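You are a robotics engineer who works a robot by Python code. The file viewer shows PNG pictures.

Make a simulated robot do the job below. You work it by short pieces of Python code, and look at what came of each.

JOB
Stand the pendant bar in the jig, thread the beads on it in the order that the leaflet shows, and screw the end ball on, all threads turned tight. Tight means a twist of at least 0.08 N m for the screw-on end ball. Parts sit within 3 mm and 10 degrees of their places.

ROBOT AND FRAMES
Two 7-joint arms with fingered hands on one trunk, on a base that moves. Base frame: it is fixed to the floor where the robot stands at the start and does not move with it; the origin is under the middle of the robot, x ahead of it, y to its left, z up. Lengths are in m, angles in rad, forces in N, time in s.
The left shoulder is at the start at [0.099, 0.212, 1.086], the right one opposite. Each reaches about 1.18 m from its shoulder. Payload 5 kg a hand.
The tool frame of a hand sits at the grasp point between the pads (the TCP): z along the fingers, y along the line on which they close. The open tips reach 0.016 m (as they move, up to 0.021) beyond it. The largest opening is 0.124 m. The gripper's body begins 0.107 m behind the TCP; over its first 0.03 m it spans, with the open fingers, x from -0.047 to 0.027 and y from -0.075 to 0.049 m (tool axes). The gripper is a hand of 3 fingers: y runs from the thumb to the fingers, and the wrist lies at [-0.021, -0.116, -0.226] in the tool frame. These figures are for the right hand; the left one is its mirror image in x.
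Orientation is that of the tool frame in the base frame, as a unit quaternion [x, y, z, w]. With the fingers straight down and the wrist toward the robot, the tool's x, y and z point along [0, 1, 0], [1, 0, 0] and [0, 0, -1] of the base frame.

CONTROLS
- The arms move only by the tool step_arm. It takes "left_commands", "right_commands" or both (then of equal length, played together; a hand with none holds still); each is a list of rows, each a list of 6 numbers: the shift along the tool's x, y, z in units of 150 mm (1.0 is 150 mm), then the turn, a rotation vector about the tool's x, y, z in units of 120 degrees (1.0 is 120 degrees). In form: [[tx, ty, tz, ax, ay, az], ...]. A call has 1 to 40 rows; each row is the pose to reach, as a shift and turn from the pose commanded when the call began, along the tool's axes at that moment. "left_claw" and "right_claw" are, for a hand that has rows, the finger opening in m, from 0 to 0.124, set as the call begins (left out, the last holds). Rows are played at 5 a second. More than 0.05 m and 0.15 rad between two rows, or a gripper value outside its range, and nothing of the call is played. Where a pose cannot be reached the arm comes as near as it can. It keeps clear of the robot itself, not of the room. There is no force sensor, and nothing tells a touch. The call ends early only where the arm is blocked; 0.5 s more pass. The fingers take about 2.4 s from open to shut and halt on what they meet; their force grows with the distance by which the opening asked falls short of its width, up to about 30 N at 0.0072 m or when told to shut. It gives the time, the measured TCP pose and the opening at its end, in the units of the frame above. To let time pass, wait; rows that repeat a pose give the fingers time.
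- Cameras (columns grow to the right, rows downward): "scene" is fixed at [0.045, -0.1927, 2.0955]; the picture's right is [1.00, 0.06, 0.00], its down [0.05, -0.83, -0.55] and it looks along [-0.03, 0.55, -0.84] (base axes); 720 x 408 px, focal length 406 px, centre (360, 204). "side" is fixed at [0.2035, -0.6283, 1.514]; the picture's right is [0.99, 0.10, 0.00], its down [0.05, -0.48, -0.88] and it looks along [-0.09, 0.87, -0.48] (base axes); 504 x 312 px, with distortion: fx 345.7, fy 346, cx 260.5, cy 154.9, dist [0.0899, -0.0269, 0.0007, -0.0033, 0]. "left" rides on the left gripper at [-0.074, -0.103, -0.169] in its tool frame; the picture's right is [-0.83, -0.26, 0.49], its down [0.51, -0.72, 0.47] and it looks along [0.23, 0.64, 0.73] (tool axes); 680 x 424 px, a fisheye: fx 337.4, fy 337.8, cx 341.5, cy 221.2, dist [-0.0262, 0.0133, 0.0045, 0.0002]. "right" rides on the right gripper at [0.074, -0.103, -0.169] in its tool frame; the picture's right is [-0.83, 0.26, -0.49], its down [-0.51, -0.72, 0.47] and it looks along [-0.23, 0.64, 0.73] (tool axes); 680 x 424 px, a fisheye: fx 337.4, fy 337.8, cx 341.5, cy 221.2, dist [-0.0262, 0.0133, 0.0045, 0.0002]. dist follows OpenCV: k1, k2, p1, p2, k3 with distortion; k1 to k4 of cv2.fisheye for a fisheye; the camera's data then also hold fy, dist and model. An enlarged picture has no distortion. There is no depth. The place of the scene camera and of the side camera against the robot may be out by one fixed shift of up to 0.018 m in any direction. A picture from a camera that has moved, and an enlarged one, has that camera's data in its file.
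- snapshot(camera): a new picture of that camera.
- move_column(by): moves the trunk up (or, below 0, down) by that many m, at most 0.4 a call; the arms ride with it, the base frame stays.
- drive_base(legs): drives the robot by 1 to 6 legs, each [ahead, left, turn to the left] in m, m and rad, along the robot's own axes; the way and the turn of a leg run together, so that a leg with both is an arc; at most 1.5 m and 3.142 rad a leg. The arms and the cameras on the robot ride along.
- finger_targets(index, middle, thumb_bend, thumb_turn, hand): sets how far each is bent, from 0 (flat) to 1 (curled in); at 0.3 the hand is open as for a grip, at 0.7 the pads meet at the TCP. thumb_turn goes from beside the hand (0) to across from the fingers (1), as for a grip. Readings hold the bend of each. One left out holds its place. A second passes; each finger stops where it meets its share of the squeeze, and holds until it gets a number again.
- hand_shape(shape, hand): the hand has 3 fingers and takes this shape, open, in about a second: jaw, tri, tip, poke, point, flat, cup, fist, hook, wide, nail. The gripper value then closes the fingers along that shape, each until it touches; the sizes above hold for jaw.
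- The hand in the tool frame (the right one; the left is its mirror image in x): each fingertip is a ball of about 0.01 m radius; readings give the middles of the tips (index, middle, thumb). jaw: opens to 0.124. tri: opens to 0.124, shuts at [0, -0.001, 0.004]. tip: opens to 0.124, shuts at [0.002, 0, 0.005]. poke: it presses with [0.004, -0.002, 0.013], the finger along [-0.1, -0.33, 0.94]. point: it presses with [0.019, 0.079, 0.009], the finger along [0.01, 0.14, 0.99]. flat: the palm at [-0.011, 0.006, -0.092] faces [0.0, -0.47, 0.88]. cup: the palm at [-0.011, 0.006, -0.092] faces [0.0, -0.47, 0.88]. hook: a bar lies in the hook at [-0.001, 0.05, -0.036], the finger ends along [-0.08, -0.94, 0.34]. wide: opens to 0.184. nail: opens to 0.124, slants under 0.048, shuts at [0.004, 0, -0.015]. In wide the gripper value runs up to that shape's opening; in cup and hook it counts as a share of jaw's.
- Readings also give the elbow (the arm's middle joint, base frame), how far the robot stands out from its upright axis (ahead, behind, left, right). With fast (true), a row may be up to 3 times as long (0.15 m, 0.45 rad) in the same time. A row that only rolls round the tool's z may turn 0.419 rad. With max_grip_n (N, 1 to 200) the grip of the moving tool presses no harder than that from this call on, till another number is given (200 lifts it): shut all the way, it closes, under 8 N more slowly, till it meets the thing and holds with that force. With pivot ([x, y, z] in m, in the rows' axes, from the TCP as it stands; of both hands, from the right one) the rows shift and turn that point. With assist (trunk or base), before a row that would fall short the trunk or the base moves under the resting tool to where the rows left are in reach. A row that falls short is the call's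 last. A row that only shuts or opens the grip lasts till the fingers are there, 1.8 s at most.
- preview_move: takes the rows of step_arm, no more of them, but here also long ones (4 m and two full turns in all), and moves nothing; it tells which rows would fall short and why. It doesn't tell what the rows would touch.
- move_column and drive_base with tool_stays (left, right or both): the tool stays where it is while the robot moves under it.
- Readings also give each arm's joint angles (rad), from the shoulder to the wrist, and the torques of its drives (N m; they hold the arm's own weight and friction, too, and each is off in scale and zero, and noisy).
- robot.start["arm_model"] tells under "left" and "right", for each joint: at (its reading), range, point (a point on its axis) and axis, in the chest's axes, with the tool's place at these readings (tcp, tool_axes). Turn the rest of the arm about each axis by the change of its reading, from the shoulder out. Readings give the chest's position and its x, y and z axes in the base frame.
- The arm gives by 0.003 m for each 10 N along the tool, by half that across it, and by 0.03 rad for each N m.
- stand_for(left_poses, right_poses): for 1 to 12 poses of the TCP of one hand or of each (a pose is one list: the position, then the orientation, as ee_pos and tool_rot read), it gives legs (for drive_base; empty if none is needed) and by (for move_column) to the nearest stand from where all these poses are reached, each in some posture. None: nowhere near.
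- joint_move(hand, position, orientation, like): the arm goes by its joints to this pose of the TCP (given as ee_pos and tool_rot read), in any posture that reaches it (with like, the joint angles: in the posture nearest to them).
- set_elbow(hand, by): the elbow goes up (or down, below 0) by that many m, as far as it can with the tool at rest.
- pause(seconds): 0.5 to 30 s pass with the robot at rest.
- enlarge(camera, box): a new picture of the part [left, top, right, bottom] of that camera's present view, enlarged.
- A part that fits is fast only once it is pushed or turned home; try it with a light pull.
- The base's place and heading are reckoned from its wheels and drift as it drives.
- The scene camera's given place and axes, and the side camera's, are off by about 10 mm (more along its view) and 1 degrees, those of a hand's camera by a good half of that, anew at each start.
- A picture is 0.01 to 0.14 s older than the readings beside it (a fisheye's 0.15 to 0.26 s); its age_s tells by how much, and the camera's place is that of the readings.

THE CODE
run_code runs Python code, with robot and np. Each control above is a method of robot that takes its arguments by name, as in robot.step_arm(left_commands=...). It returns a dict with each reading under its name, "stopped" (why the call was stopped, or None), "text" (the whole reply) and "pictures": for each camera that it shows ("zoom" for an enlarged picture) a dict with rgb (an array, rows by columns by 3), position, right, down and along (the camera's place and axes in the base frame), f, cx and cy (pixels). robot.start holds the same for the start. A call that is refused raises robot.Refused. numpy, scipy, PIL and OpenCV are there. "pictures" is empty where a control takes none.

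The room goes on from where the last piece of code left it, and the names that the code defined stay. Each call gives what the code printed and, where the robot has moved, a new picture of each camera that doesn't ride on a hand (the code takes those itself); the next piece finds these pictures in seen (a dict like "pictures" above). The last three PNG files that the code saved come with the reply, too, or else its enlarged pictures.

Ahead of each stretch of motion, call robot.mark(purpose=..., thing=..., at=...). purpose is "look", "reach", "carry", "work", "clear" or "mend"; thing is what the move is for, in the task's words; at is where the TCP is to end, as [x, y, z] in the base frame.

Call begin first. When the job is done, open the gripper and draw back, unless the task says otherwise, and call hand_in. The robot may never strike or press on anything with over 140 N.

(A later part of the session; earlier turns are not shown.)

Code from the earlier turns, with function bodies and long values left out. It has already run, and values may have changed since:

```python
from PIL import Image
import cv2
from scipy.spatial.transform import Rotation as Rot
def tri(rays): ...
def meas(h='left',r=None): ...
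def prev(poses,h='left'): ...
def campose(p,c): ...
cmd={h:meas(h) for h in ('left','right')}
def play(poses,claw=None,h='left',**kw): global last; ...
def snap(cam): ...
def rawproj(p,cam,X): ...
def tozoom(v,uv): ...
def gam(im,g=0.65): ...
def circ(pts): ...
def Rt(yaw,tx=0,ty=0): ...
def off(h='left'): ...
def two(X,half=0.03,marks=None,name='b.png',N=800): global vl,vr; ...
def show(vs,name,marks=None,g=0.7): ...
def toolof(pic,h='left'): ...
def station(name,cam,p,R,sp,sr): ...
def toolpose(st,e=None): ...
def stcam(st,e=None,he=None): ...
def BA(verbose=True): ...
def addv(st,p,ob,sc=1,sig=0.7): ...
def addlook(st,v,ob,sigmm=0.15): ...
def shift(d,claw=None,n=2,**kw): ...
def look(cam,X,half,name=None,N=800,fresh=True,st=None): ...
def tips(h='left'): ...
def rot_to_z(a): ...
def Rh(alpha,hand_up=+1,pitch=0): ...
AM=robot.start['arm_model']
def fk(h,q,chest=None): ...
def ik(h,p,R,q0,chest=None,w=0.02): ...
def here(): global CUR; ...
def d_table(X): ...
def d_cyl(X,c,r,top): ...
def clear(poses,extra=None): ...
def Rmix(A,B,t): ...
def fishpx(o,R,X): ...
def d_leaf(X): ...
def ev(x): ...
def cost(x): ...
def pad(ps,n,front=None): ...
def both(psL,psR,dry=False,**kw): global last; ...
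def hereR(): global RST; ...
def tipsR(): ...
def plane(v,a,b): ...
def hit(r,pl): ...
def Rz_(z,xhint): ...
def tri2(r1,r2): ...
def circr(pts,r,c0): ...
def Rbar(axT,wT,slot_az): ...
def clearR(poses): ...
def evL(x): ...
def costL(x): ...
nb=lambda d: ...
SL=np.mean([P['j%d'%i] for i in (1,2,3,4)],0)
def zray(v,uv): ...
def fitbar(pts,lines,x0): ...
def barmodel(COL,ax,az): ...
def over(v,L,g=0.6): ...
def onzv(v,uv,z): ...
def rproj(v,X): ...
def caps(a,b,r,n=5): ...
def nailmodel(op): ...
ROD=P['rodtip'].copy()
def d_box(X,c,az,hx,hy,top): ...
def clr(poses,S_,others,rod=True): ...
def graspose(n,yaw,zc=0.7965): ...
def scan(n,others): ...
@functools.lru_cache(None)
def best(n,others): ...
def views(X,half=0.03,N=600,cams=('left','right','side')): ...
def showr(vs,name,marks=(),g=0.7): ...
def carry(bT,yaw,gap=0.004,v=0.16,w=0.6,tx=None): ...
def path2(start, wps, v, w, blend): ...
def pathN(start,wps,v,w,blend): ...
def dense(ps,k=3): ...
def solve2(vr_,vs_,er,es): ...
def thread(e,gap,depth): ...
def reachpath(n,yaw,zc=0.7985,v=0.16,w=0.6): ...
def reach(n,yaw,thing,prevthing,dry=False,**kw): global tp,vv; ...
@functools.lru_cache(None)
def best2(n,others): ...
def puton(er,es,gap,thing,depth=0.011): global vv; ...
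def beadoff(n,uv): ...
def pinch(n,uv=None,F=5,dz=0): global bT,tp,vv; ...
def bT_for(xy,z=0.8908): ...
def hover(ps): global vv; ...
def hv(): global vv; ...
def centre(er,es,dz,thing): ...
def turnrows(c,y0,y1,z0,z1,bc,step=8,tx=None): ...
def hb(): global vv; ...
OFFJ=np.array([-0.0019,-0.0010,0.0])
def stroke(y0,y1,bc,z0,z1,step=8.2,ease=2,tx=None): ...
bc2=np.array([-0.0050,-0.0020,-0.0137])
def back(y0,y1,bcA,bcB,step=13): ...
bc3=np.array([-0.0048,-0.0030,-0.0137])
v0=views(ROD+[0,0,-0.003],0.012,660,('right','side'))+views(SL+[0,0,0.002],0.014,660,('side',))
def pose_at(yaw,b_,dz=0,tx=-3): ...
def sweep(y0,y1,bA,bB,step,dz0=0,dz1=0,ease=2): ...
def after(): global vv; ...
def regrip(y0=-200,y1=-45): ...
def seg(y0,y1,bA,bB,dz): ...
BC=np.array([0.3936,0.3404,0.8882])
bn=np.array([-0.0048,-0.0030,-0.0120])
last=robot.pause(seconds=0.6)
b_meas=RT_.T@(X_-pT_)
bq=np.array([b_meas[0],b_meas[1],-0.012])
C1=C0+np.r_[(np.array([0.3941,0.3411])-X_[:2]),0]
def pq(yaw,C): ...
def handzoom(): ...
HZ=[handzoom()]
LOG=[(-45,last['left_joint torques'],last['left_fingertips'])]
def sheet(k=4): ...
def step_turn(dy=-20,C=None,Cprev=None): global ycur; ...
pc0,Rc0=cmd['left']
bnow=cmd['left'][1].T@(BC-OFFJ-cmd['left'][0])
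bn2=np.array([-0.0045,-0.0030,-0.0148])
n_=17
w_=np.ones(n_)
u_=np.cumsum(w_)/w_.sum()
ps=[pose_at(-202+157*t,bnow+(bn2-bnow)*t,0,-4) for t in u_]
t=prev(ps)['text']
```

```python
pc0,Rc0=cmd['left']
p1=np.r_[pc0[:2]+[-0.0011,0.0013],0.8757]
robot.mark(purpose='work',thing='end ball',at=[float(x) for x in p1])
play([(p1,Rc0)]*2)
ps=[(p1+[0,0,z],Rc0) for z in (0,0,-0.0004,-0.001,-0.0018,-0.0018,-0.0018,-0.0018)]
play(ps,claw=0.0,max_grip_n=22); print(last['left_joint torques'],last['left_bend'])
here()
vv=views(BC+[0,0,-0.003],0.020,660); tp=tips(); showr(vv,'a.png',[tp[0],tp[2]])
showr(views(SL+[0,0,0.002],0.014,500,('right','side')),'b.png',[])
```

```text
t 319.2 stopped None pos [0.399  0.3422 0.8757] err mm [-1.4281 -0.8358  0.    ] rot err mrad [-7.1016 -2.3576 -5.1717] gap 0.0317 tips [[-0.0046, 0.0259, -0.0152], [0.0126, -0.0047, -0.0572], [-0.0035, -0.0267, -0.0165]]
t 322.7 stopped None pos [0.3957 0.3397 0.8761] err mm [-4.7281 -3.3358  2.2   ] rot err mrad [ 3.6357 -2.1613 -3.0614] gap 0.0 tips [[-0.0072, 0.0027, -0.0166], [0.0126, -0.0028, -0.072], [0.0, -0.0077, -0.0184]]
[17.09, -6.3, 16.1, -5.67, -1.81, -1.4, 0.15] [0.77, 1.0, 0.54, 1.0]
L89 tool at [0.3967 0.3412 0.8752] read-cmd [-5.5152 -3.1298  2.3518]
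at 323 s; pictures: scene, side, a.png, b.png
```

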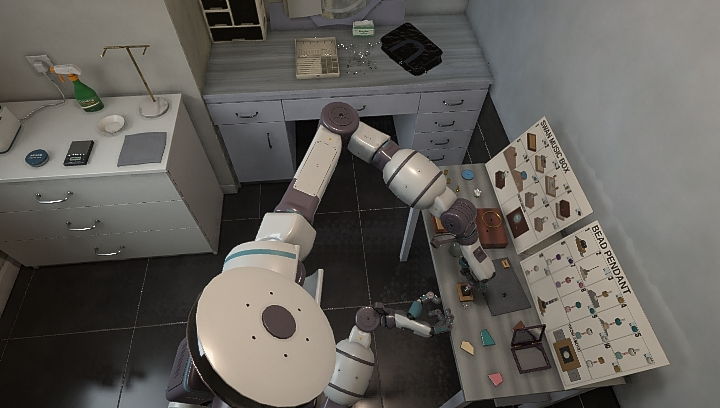

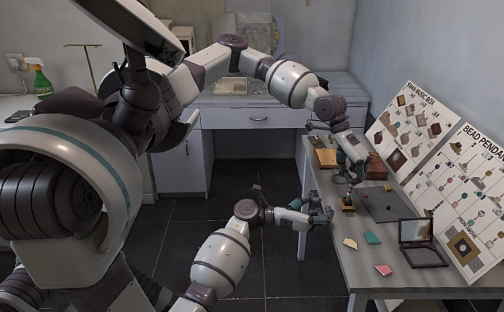

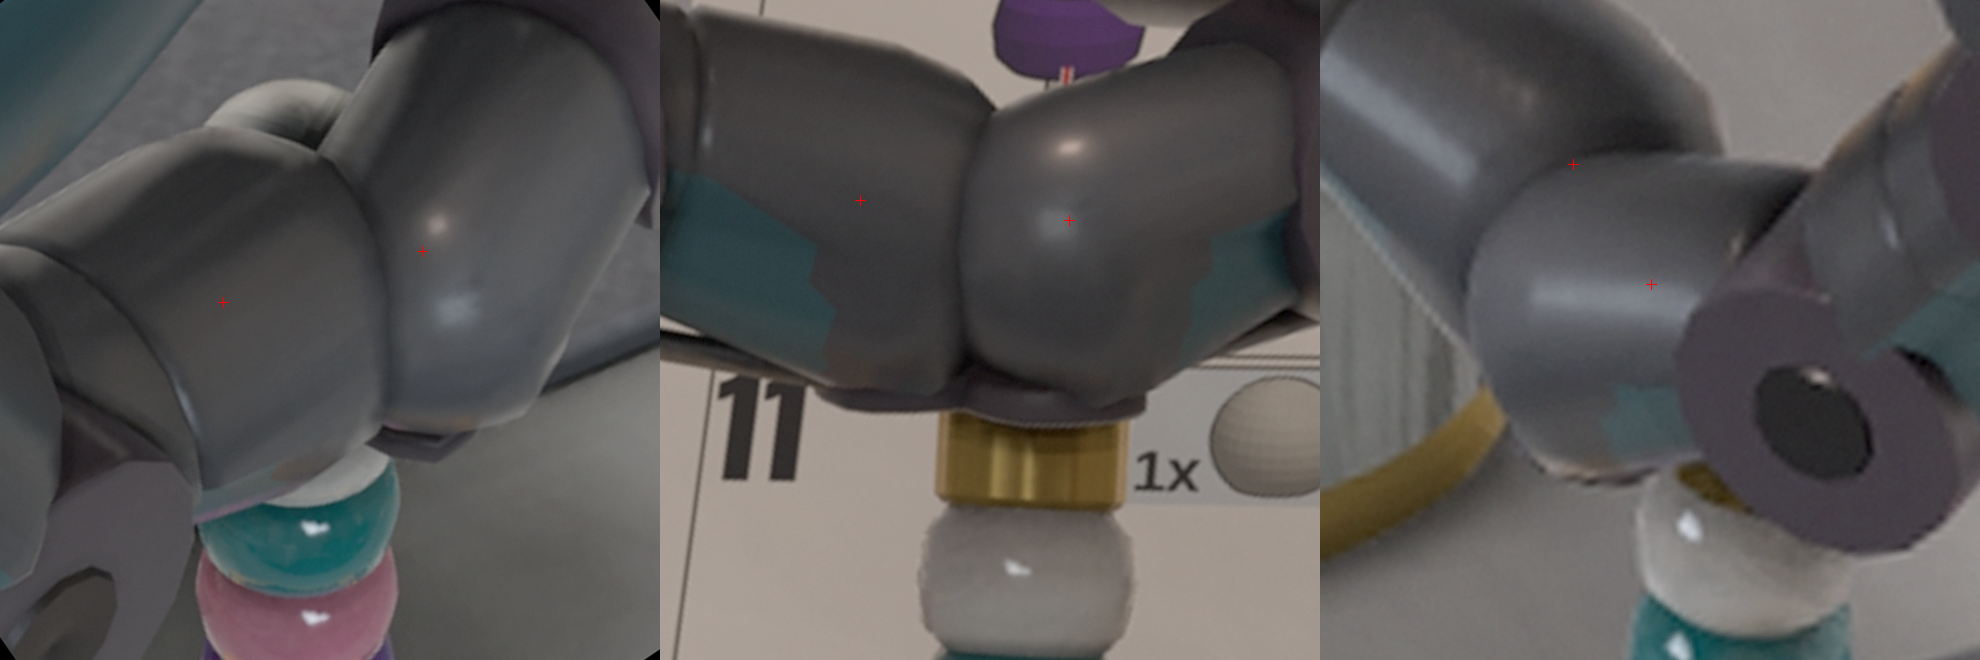

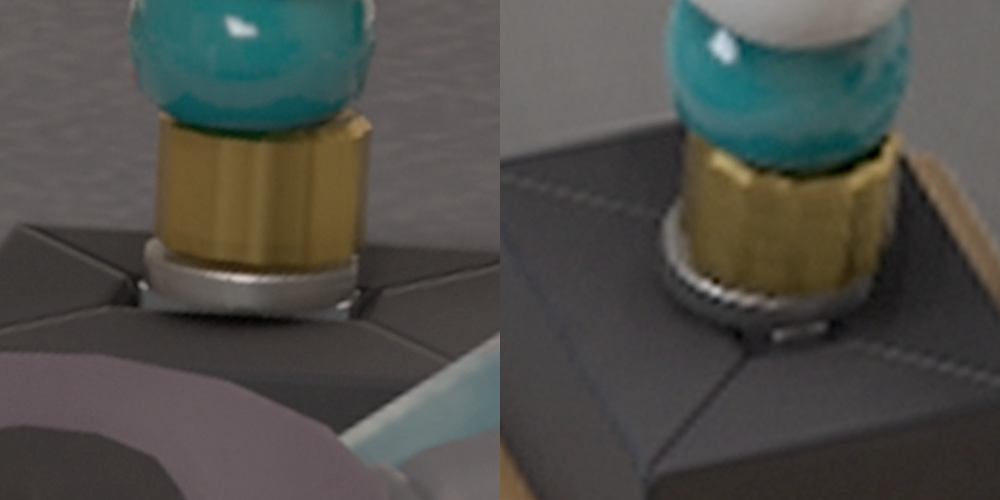

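```python
pc0,Rc0=cmd['left']
robot.mark(purpose='mend',thing='end ball',at=[float(x) for x in pc0])
play([(pc0,Rc0)]*5,claw=0.028); print(last['left_joint torques'],last['left_bend'])
here()
vv=views(BC+[0,0,-0.002],0.024,660); tp=tips(); showr(vv,'a.png',[BC,tp[0],tp[2]])
showr(views(ROD+[0,0,-0.035],0.055,700,('right','side')),'b.png',[ROD])
```

```text
t 324.5 stopped None pos [0.3982 0.3413 0.8744] err mm [-2.2281 -1.7358  0.5   ] rot err mrad [ 2.7535 -0.2125  1.3323] gap 0.0295 tips [[-0.0035, 0.024, -0.0142], [0.0136, -0.0052, -0.056], [-0.0028, -0.0252, -0.0159]]
[16.78, -7.95, 16.14, 0.22, 0.5, -0.8, 0.58] [0.71, 0.93, 0.5, 1.0]
L90 tool at [0.3982 0.342  0.8741] read-cmd [-2.432  -1.5511  0.0914]
at 325 s; pictures: scene, side, a.png, b.png
```

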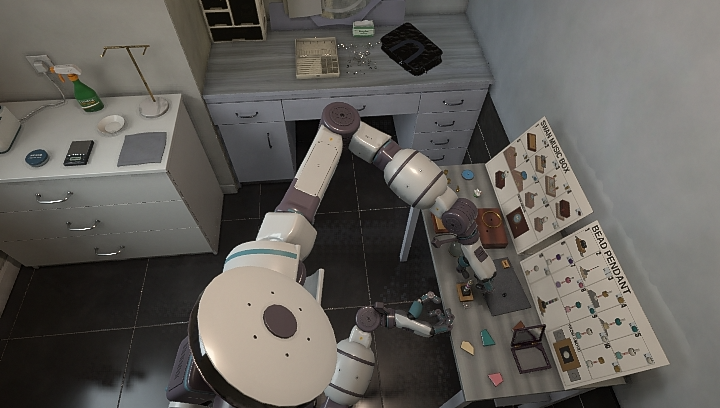

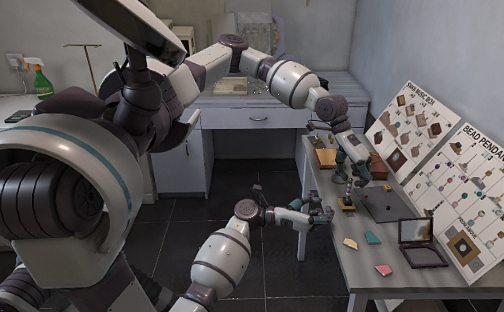

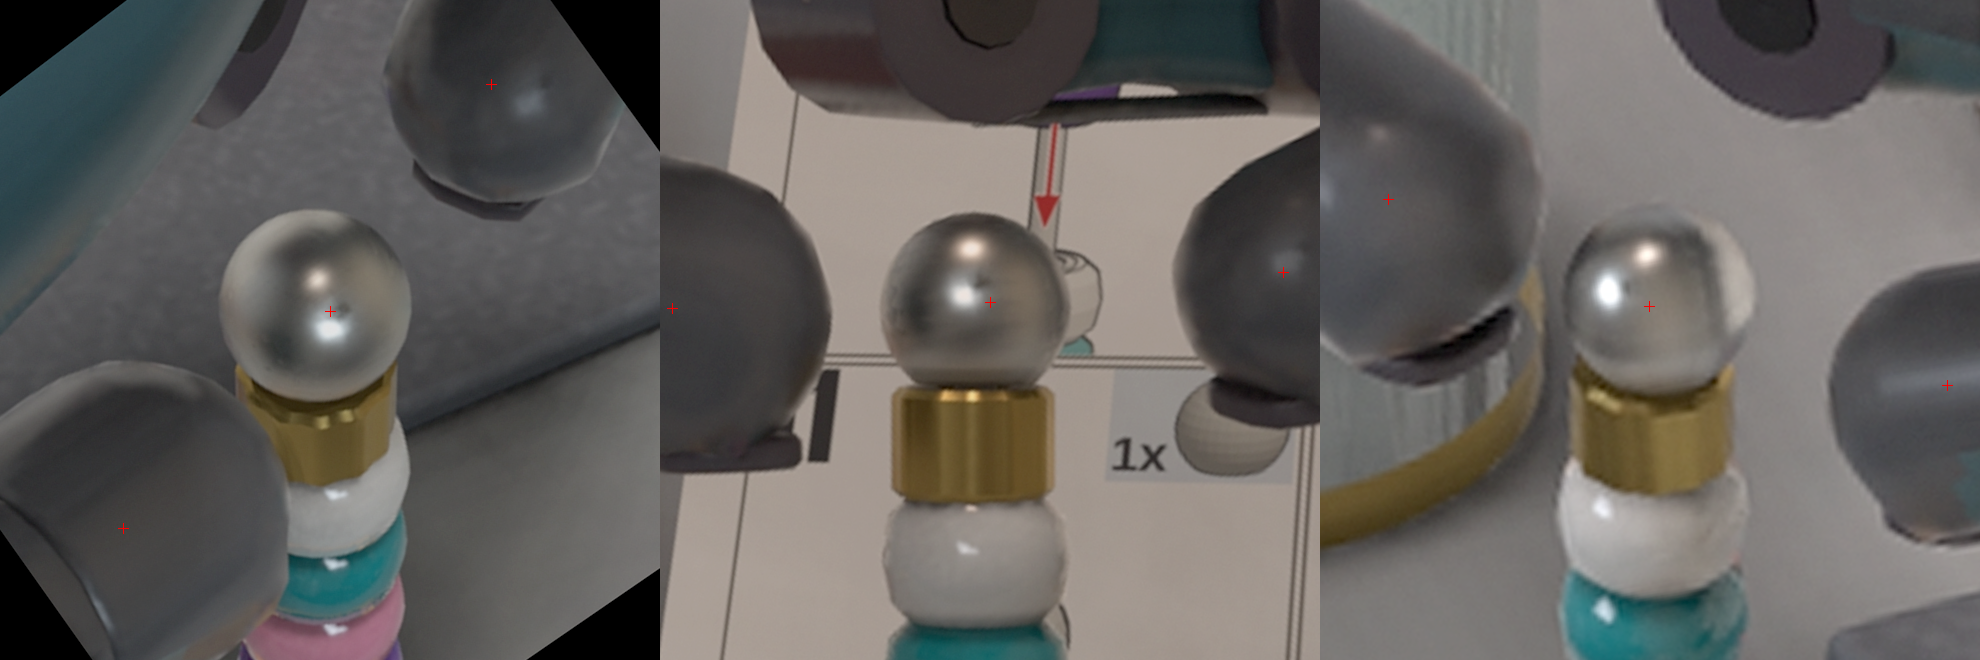

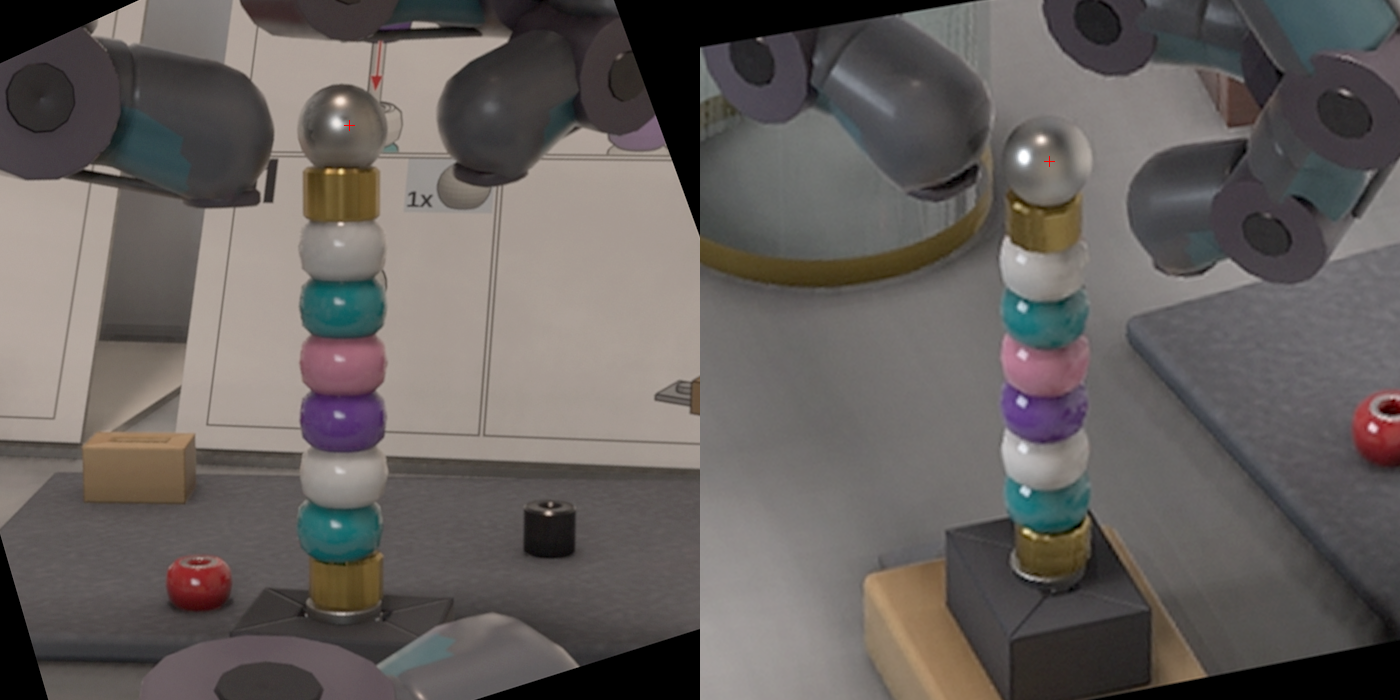

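```python
def jac(q,X):
    m=AM['left']; Rr=np.eye(3); t=np.zeros(3); J=[]
    cp,cR=np.array(last['chest position']),np.array(last['chest axes']).T
    for i in range(7):
        pt=np.array(m['point'][i]); a=np.array(m['axis'][i]); a=a/np.linalg.norm(a)
        P_=cp+cR@(Rr@pt+t); A_=cR@(Rr@a); J.append(np.r_[np.cross(A_,X-P_),A_])
        Ri=Rot.from_rotvec(a*(q[i]-m['at'][i])).as_matrix(); t=t+Rr@(pt-Ri@pt); Rr=Rr@Ri
    return np.array(J)
SIG=np.array([0.35,0.7,0.35,0.35,0.06,0.05,0.035])
def wrench(q,dt,X=None):
    # what the hand exerts on the ball: Fx,Fy,Fz,Tz
    p_,R_,_=fk('left',q); X=p_+R_@[-0.005,-0.003,-0.013]
    J=jac(q,X)[:,[0,1,2,5]]; A=J/SIG[:,None]; w,*_=np.linalg.lstsq(A,np.array(dt)/SIG,rcond=None)
    return w.round(3),np.sqrt(np.diag(np.linalg.inv(A.T@A))).round(3),((J@w-dt)/SIG).round(1)
qA=np.array(last['left_joint angles']); qB=np.array([2.32,0.82,-2.07,1.648,-1.161,1.874,0.40])
bA_=np.array([16.6,-8.7,16.4,0,0.55,-0.82,0.56]); bB_=np.array([28.3,-2.7,14.25,-2.3,0.51,1.5,0.60])
print(jac(qA,BC)[4:].round(3))
print('grip5 start',wrench(qA,np.array([15.25,-7.99,12.84,0.3,0.36,-0.16,0.4])-bA_))
print('grip5 end',wrench(qB,np.array([24.88,-3.6,10.97,-2.72,0.24,0.61,0.48])-bB_))
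print('squirt',wrench(qA,np.array([17.09,-6.3,16.1,-5.67,-1.81,-1.4,0.15])-bA_))
print('stroke3 end',wrench(qB,np.array([28.17,-2.46,13.64,-2.66,0.46,1.18,0.6])-bB_))
print('stroke4 end',wrench(qB,np.array([25.69,-2.46,11.39,-0.95,0.7,1.6,0.59])-bB_))
```

```text
[[-0.091 -0.14   0.044 -0.778  0.58   0.241]
 [-0.182  0.102 -0.12   0.56   0.814 -0.155]
 [-0.011 -0.04   0.018 -0.464  0.462  0.756]]
grip5 start (array([-0.816,  0.453, -3.886, -0.113]), array([0.375, 0.416, 0.609, 0.05 ]), array([-3. , -0.5,  3.6, -0.6,  0.1,  0.3, -0. ]))
grip5 end (array([ 0.239,  0.314, -7.224, -0.001]), array([0.287, 0.246, 0.401, 0.043]), array([-1.5,  1.7,  2.7,  1.5, -0.5,  0.1,  0.3]))
squirt (array([10.428,  7.002, -5.172,  0.073]), array([0.375, 0.416, 0.609, 0.05 ]), array([-1. , -0.6,  0. , -4.9,  3.3, -0.1, -1.2]))
stroke3 end (array([ 0.698, -0.302, -1.234,  0.062]), array([0.287, 0.246, 0.401, 0.043]), array([-1. , -0.5,  1.3,  0.6, -0.3,  0.2,  0.3]))
stroke4 end (array([-3.16 ,  1.017, -3.825, -0.017]), array([0.287, 0.246, 0.401, 0.043]), array([-1.4,  1.1,  1.7, -1.5,  0.2,  0.2, -0.2]))
at 325 s; pictures: none, as the robot has not moved
```

```python
here()
vs=views(BC+[0,0,-0.003],0.022,600)
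showr(vs,'a.png',[BC])
Image.fromarray(gam(handzoom(),0.6)).save('b.png')
print(last['left_fingertips'], last['left_joint torques'], last['left_finger_gap'])
print([k for k in last.keys()])
p,R=meas(); print(p, R.T@(BC-OFFJ-cmd['left'][0]))
for l in LOG: print(l)
```

```text
L91 tool at [0.3982 0.342  0.8741] read-cmd [-2.432  -1.5511  0.0914]
[[-0.0035, 0.024, -0.0142], [0.0136, -0.0052, -0.056], [-0.0028, -0.0252, -0.0159]] [16.78, -7.95, 16.14, 0.22, 0.5, -0.8, 0.58] 0.0295
['stopped', 'text', 'clock', 'left_ee_pos', 'left_tool_rot', 'left_finger_gap', 'left_shape', 'left_bend', 'left_fingertips', 'left_joint angles', 'left_joint torques', 'left_elbow', 'right_ee_pos', 'right_tool_rot', 'right_finger_gap', 'right_shape', 'right_bend', 'right_fingertips', 'right_joint angles', 'right_joint torques', 'right_elbow', "left joints allow a turn about the tool's z of", 'trunk travel left (down, up)', 'robot x, y, heading', 'stands out', 'chest position', 'chest axes', 'pictures']
[0.3982 0.3413 0.8744] [-0.0046 -0.0014 -0.0144]
(-45, [15.25, -7.99, 12.84, 0.3, 0.36, -0.16, 0.4], [[-0.0068, 0.0082, -0.0166], [0.0122, -0.0048, -0.0665], [-0.0022, -0.0119, -0.0178]])
(-65, [15.61, -5.81, 13.02, -0.15, 0.27, -0.04, 0.48], [[-0.0068, 0.0082, -0.0166], [0.0123, -0.0033, -0.0712], [-0.003, -0.0136, -0.0177]])
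(-85, [17.75, -4.05, 13.45, -0.34, 0.91, 0.06, 0.49], [[-0.0068, 0.0082, -0.0166], [0.0123, -0.0033, -0.0712], [-0.003, -0.0136, -0.0177]])
(-125, [22.48, -3.09, 13.77, -1.28, 0.8, 0.52, 0.37], [[-0.0068, 0.0082, -0.0166], [0.0123, -0.0033, -0.0712], [-0.003, -0.0136, -0.0177]])
(-160, [25.01, -2.09, 11.68, -1.16, 0.41, 0.84, 0.51], [[-0.0067, 0.0072, -0.016], [0.0123, -0.0033, -0.0712], [-0.003, -0.0136, -0.0177]])
(-180, [24.67, -2.01, 11.37, -1.24, 0.1, 0.32, 0.42], [[-0.0067, 0.0072, -0.016], [0.0123, -0.0033, -0.0712], [-0.003, -0.0136, -0.0177]])
(-202, [24.88, -3.6, 10.97, -2.72, 0.24, 0.61, 0.48], [[-0.0067, 0.0072, -0.016], [0.0123, -0.0033, -0.0712], [-0.002, -0.0138, -0.018]])
at 325 s; pictures: a.png, b.png
```

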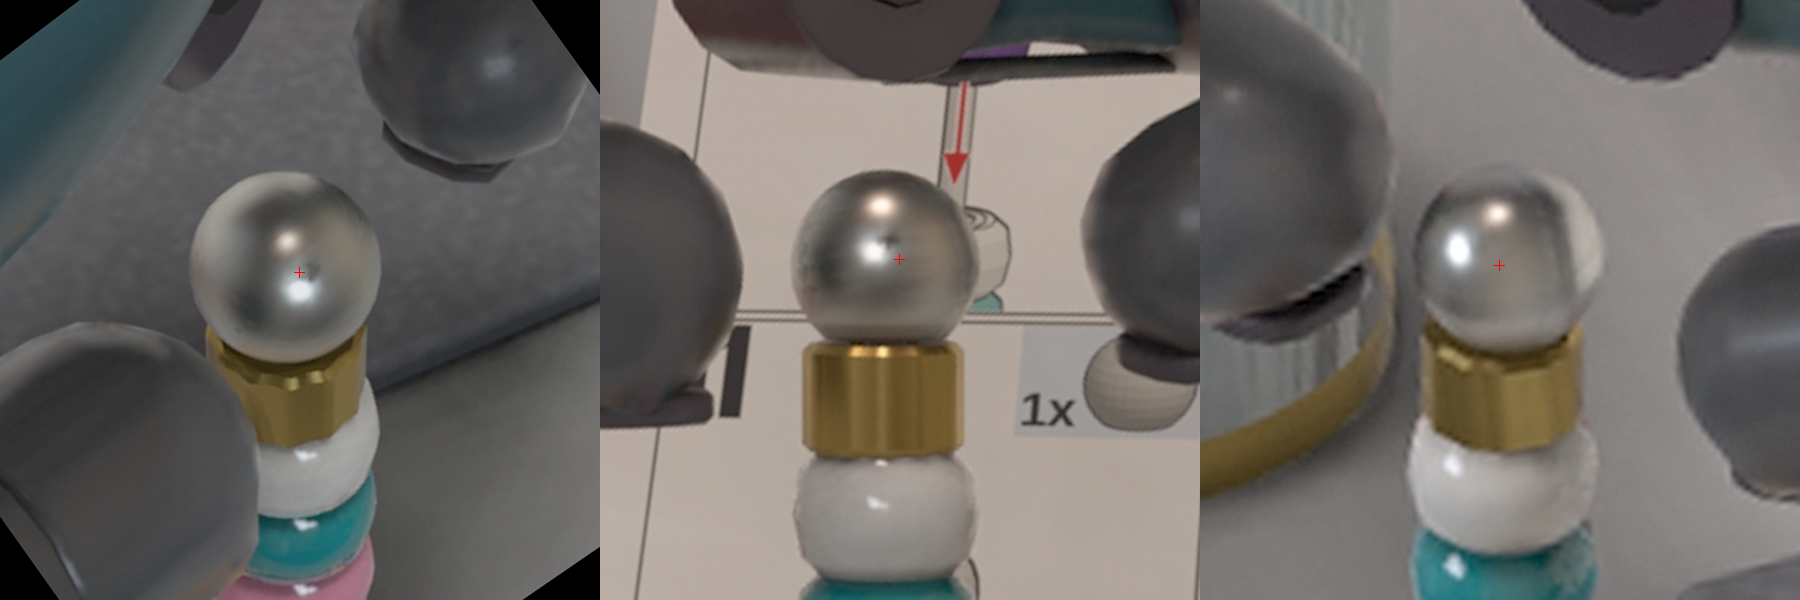

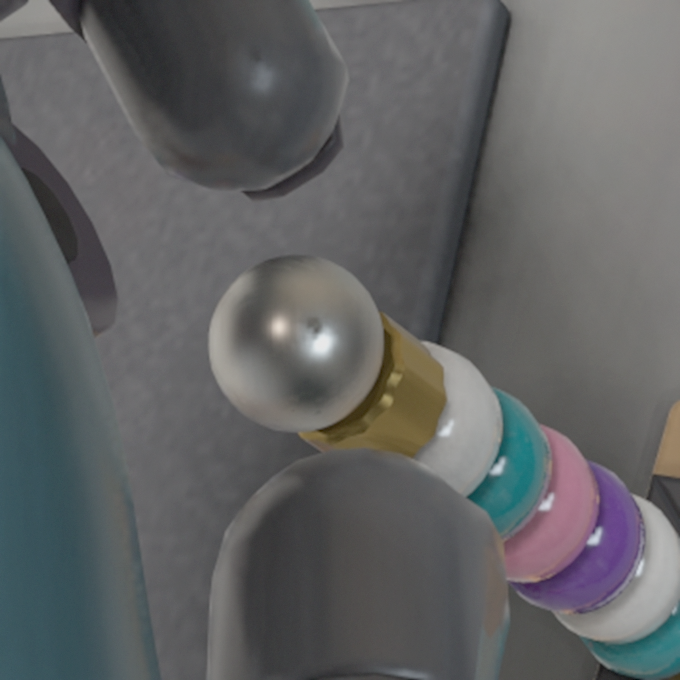

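```python
import linecache
ks=[k for k in linecache.cache.keys() if not k.endswith('.py') or 'piece' in k or '<' in k]
print(bc2,bc3,b_meas,bq)
pT_,RT_=toolpose(CUR)
X3=tri([zray(vs[0],(285.5,266.5)),zray(vs[1],(285,262)),zray(vs[2],(309,258))]); print(X3,RT_.T@(X3-pT_)*1000)
X2=tri([zray(vs[0],(285.5,266.5)),zray(vs[2],(309,258))]); print(X2,RT_.T@(X2-pT_)*1000)
X2=tri([zray(vs[0],(285.5,266.5)),zray(vs[1],(285,262))]); print(X2,RT_.T@(X2-pT_)*1000)
for z in (0.8875,0.888,0.8885,0.889): print(z,RT_.T@(onzv(vs[0],(285.5,266.5),z)-pT_)*1000)
tp=tips()
showr(vs,'a.png',[tp[0],tp[2]])
Image.fromarray(np.hstack([cv2.resize(gam(h,0.55),(640,640)) for h in (HZ[0],HZ[-1],handzoom())])).save('b.png')
print(np.array(tp))
```

```text
[-0.005  -0.002  -0.0137] [-0.0048 -0.003  -0.0137] [-0.007  -0.0022 -0.0131] [-0.007  -0.0022 -0.012 ]
[0.3944 0.3415 0.888 ] [ -2.9611  -1.3861 -14.0662]
[0.3944 0.3413 0.8882] [ -3.1443  -1.1904 -14.2156]
[0.3943 0.3415 0.8881] [ -3.0418  -1.4566 -14.1105]
0.8875 [ -2.8193  -0.7152 -13.4897]
0.888 [ -3.0557  -1.0601 -14.0148]
0.8885 [ -3.2922  -1.405  -14.5398]
0.889 [ -3.5287  -1.7498 -15.0649]
[[0.412  0.3233 0.8899]
 [0.4014 0.3579 0.9296]
 [0.3777 0.3585 0.8882]]
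at 325 s; pictures: a.png, b.png
```

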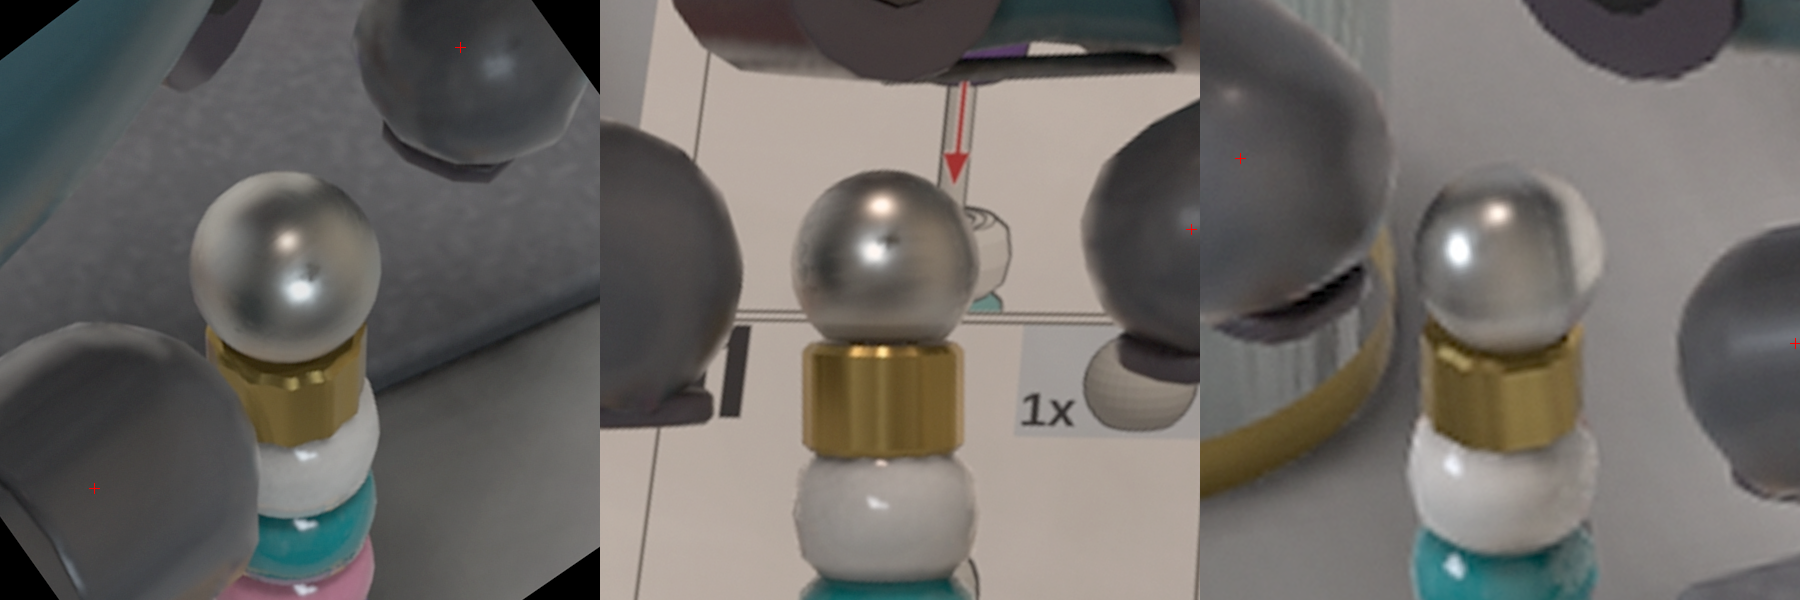

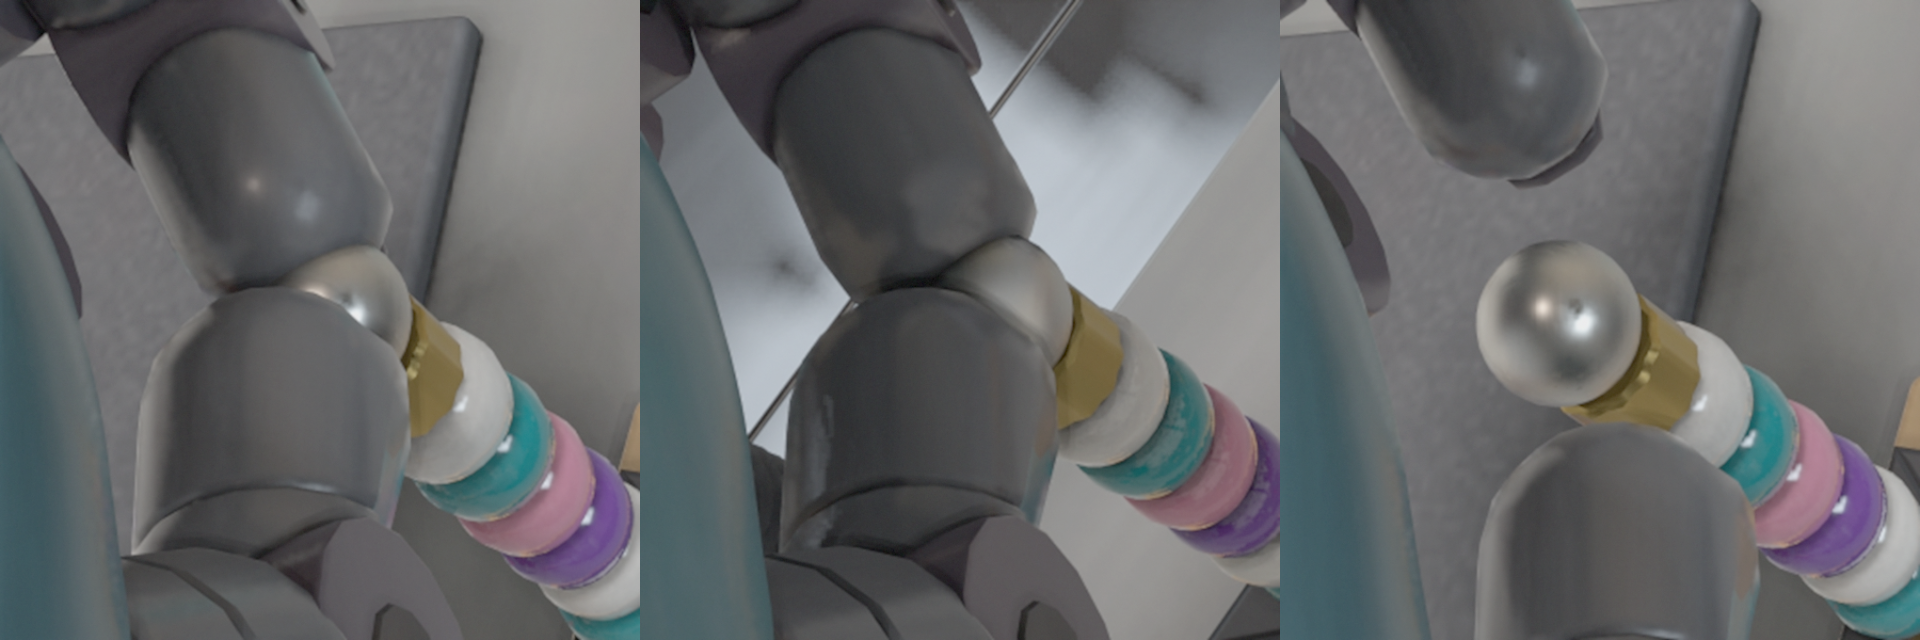

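```python
pc0,Rc0=cmd['left']
p1=pc0+Rc0@np.array([0.0012,0,0])+[0,0,-0.0007]
robot.mark(purpose='work',thing='end ball',at=[float(x) for x in p1])
FREE=[last['left_joint torques']]
play([(p1,Rc0)]*7,claw=0.0,max_grip_n=15); print(last['left_joint torques'],last['left_bend'])
here()
vv=views(BC+[0,0,-0.003],0.020,660); tp=tips(); showr(vv,'a.png',[tp[0],tp[2]])
Image.fromarray(np.hstack([cv2.resize(gam(handzoom(),0.55),(600,600))]+[gam(v['rgb'],0.55) for v in views(SL+[0,0,0.002],0.014,600,('right','side'))])).save('b.png')
print(wrench(np.array(last['left_joint angles']),np.array(last['left_joint torques'])-bA_))
```

```text
t 326.4 stopped None pos [0.3996 0.3432 0.8728] err mm [-1.6767 -0.6843 -0.4   ] rot err mrad [ 2.7535 -0.2125  1.3323] gap 0.0075 tips [[-0.0056, 0.0114, -0.0155], [0.0118, -0.0046, -0.0638], [-0.0016, -0.0171, -0.0178]]
[16.77, -8.1, 15.75, 0.85, 0.45, -0.61, 0.63] [0.75, 0.97, 0.5, 1.0]
L92 tool at [0.3993 0.3431 0.8735] read-cmd [-2.0255 -1.1342  0.3603]
(array([-0.82 ,  0.607, -0.085,  0.083]), array([0.375, 0.417, 0.609, 0.05 ]), array([-1.3, -0.2,  0.9, -2.7,  1.8, -0. , -0.7]))
at 326 s; pictures: scene, side, a.png, b.png
```

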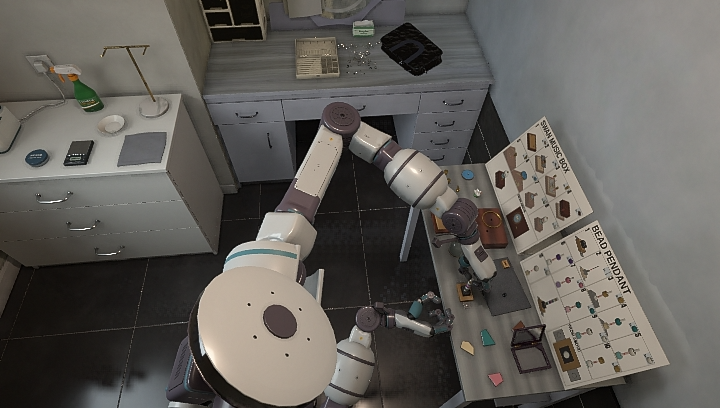

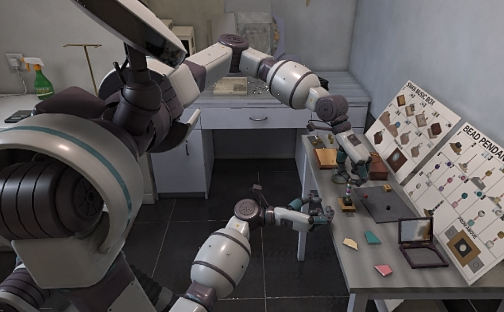

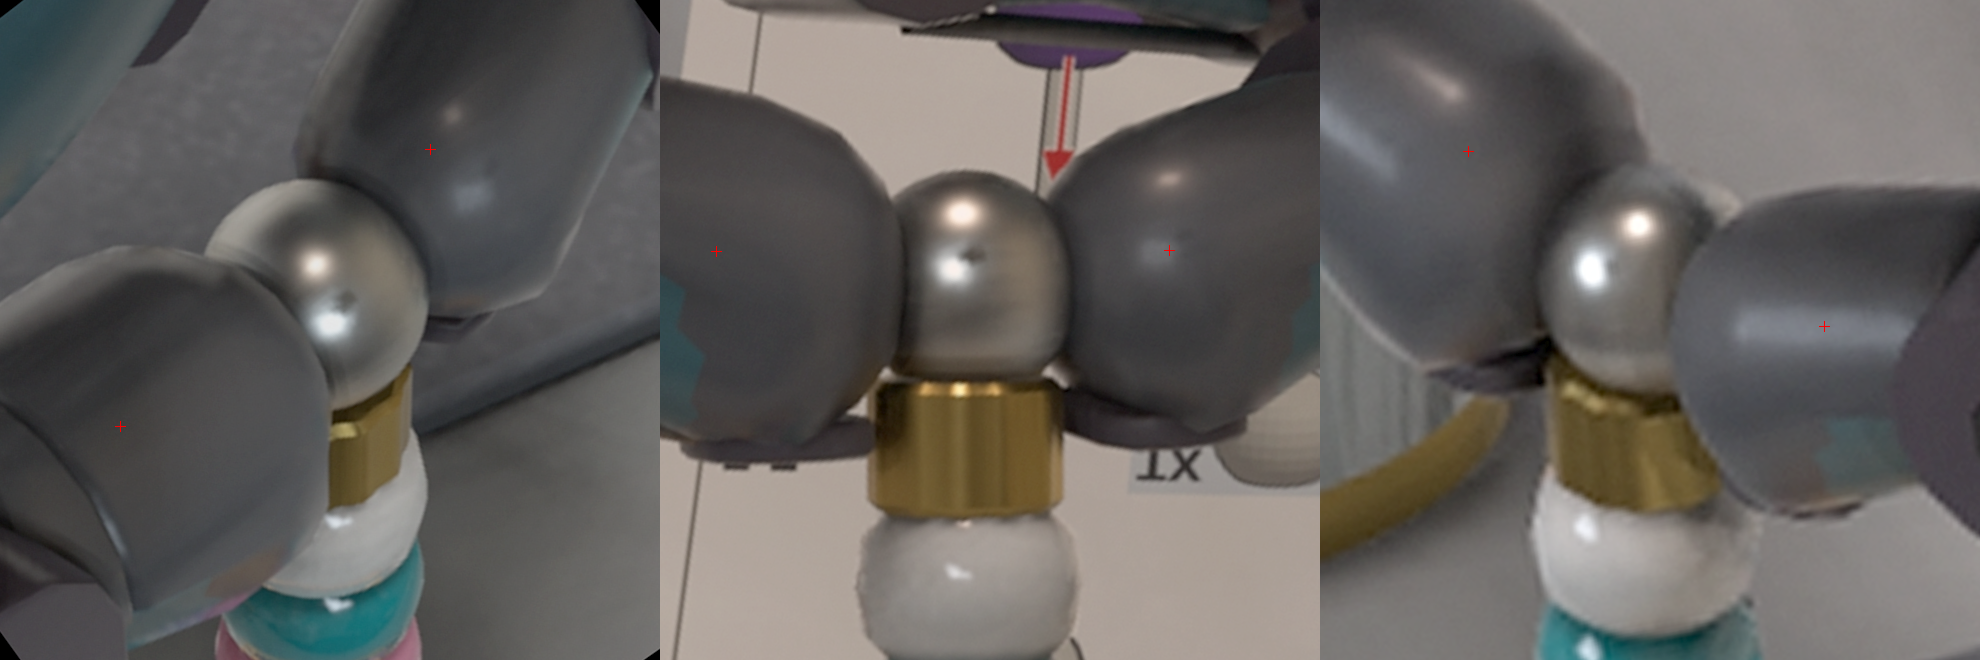

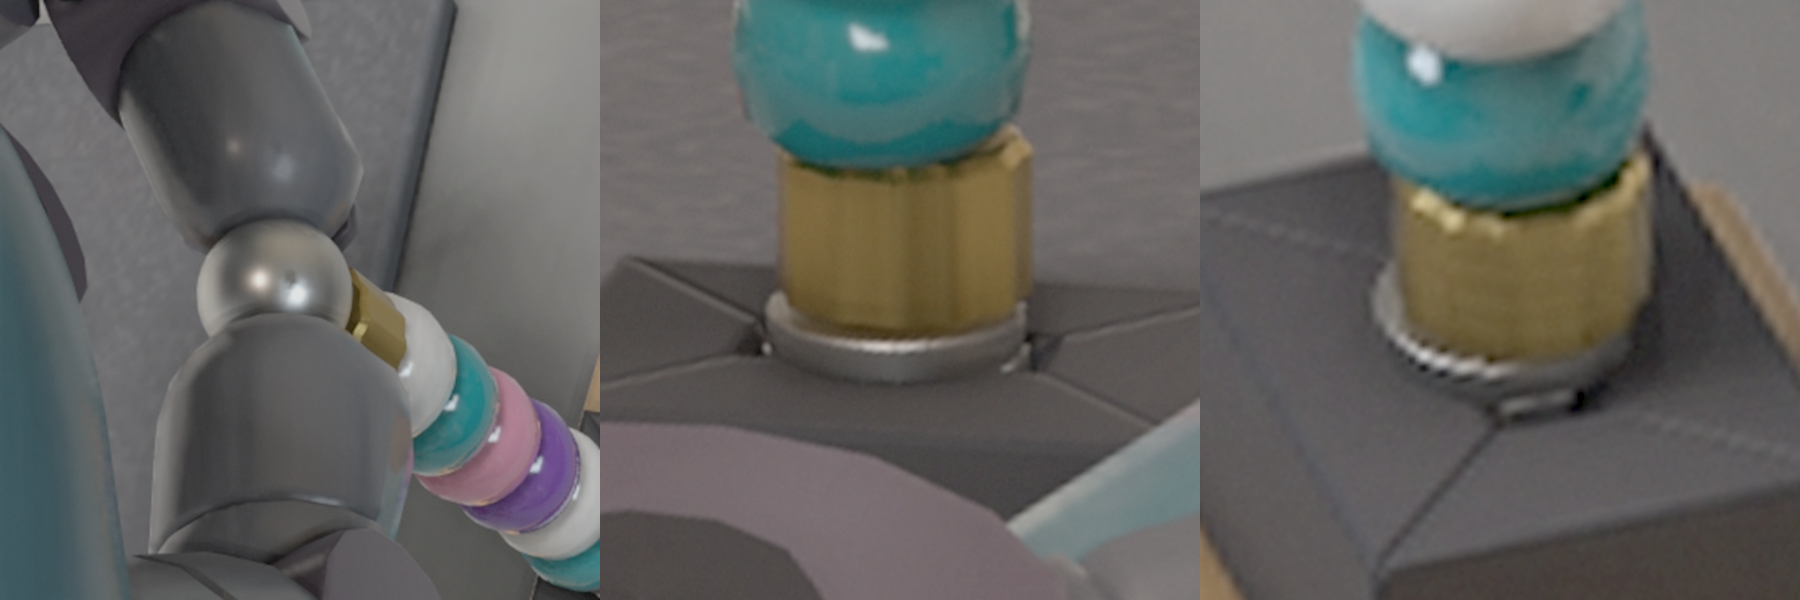

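```python
pT_,RT_=toolpose(CUR); X_=tri([zray(vv[0],(317,294)),zray(vv[2],(324,276))]); b_meas=RT_.T@(X_-pT_); print('ball',X_,b_meas*1000)
pc0,Rc0=cmd['left']
bq=np.array([b_meas[0],-0.0025,b_meas[2]]); C0=pc0+Rc0@bq; C1=C0.copy(); ycur=-45
HZ=[handzoom()]; TB=views(SL+[0,0,0.002],0.012,400,('side',)); RV=views(BC+[0,0,-0.004],0.018,400,('right',))
LOG=[(-45,last['left_joint torques'],last['left_fingertips'])]
def base_at(y): 
    t=(y+45)/(-155); return bA_+(bB_-bA_)*t
if abs(b_meas[0]+0.0043)<0.002:
    robot.mark(purpose='work',thing='end ball',at=[float(x) for x in pq(-75,C1)[0]])
    step_turn(-30); sheet(2)
    print(last['left_bend'])
```

```text
ball [0.3935 0.3412 0.8887] [ -5.3987  -1.7447 -15.3273]
t 327.8 stopped None pos [0.3999 0.3379 0.8741] err mm [-1.1767 -2.642   0.9   ] rot err mrad [-2.3714 -3.3265 -2.8211] gap 0.0067 tips [[-0.0056, 0.0114, -0.0155], [0.0123, -0.0037, -0.0706], [-0.0016, -0.0171, -0.0178]]
   (-75, [18.81, -5.16, 16.5, -0.59, 1.34, -0.1, 0.59])
[0.75, 1.0, 0.5, 1.0]
at 328 s; pictures: scene, side, a.png
```

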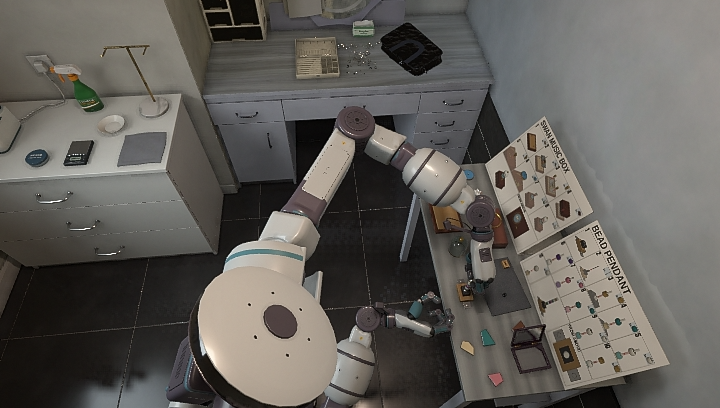

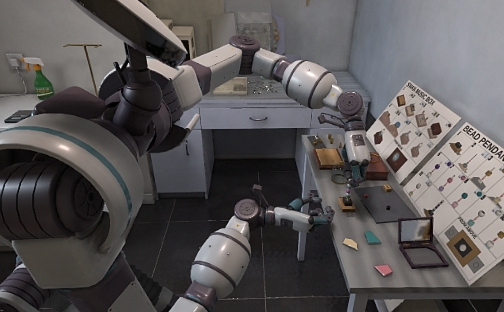

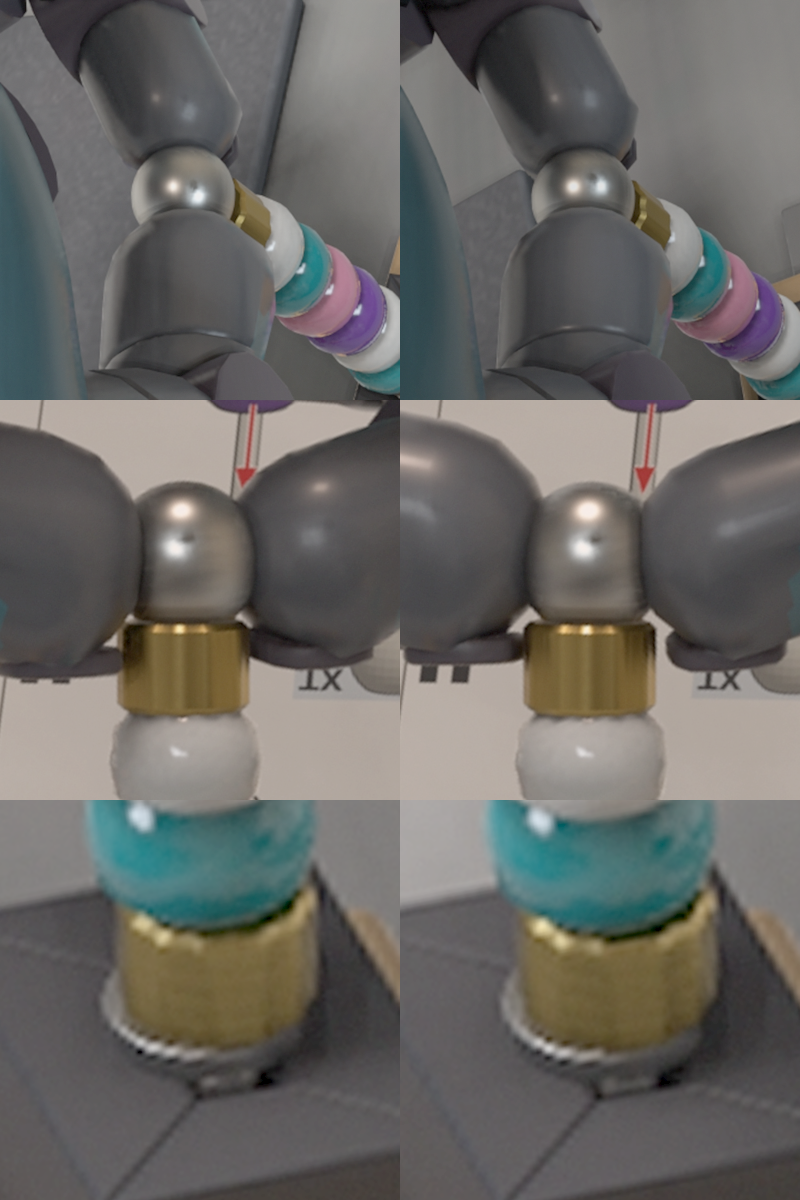

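```python
robot.mark(purpose='work',thing='end ball',at=[float(x) for x in pq(-120,C1)[0]])
step_turn(-45); sheet(3)
print(last['left_bend'])
```

```text
t 329.6 stopped None pos [0.3975 0.3363 0.8737] err mm [-0.3336 -0.5013  0.5   ] rot err mrad [-7.9342 -4.1042  1.3668] gap 0.0068 tips [[-0.0056, 0.0114, -0.0155], [0.0128, -0.0033, -0.0705], [-0.0035, -0.0175, -0.0171]]
   (-120, [24.52, -3.25, 15.12, -0.73, 1.56, 0.62, 0.57])
[0.75, 1.0, 0.5, 1.0]
at 330 s; pictures: scene, side, a.png
```

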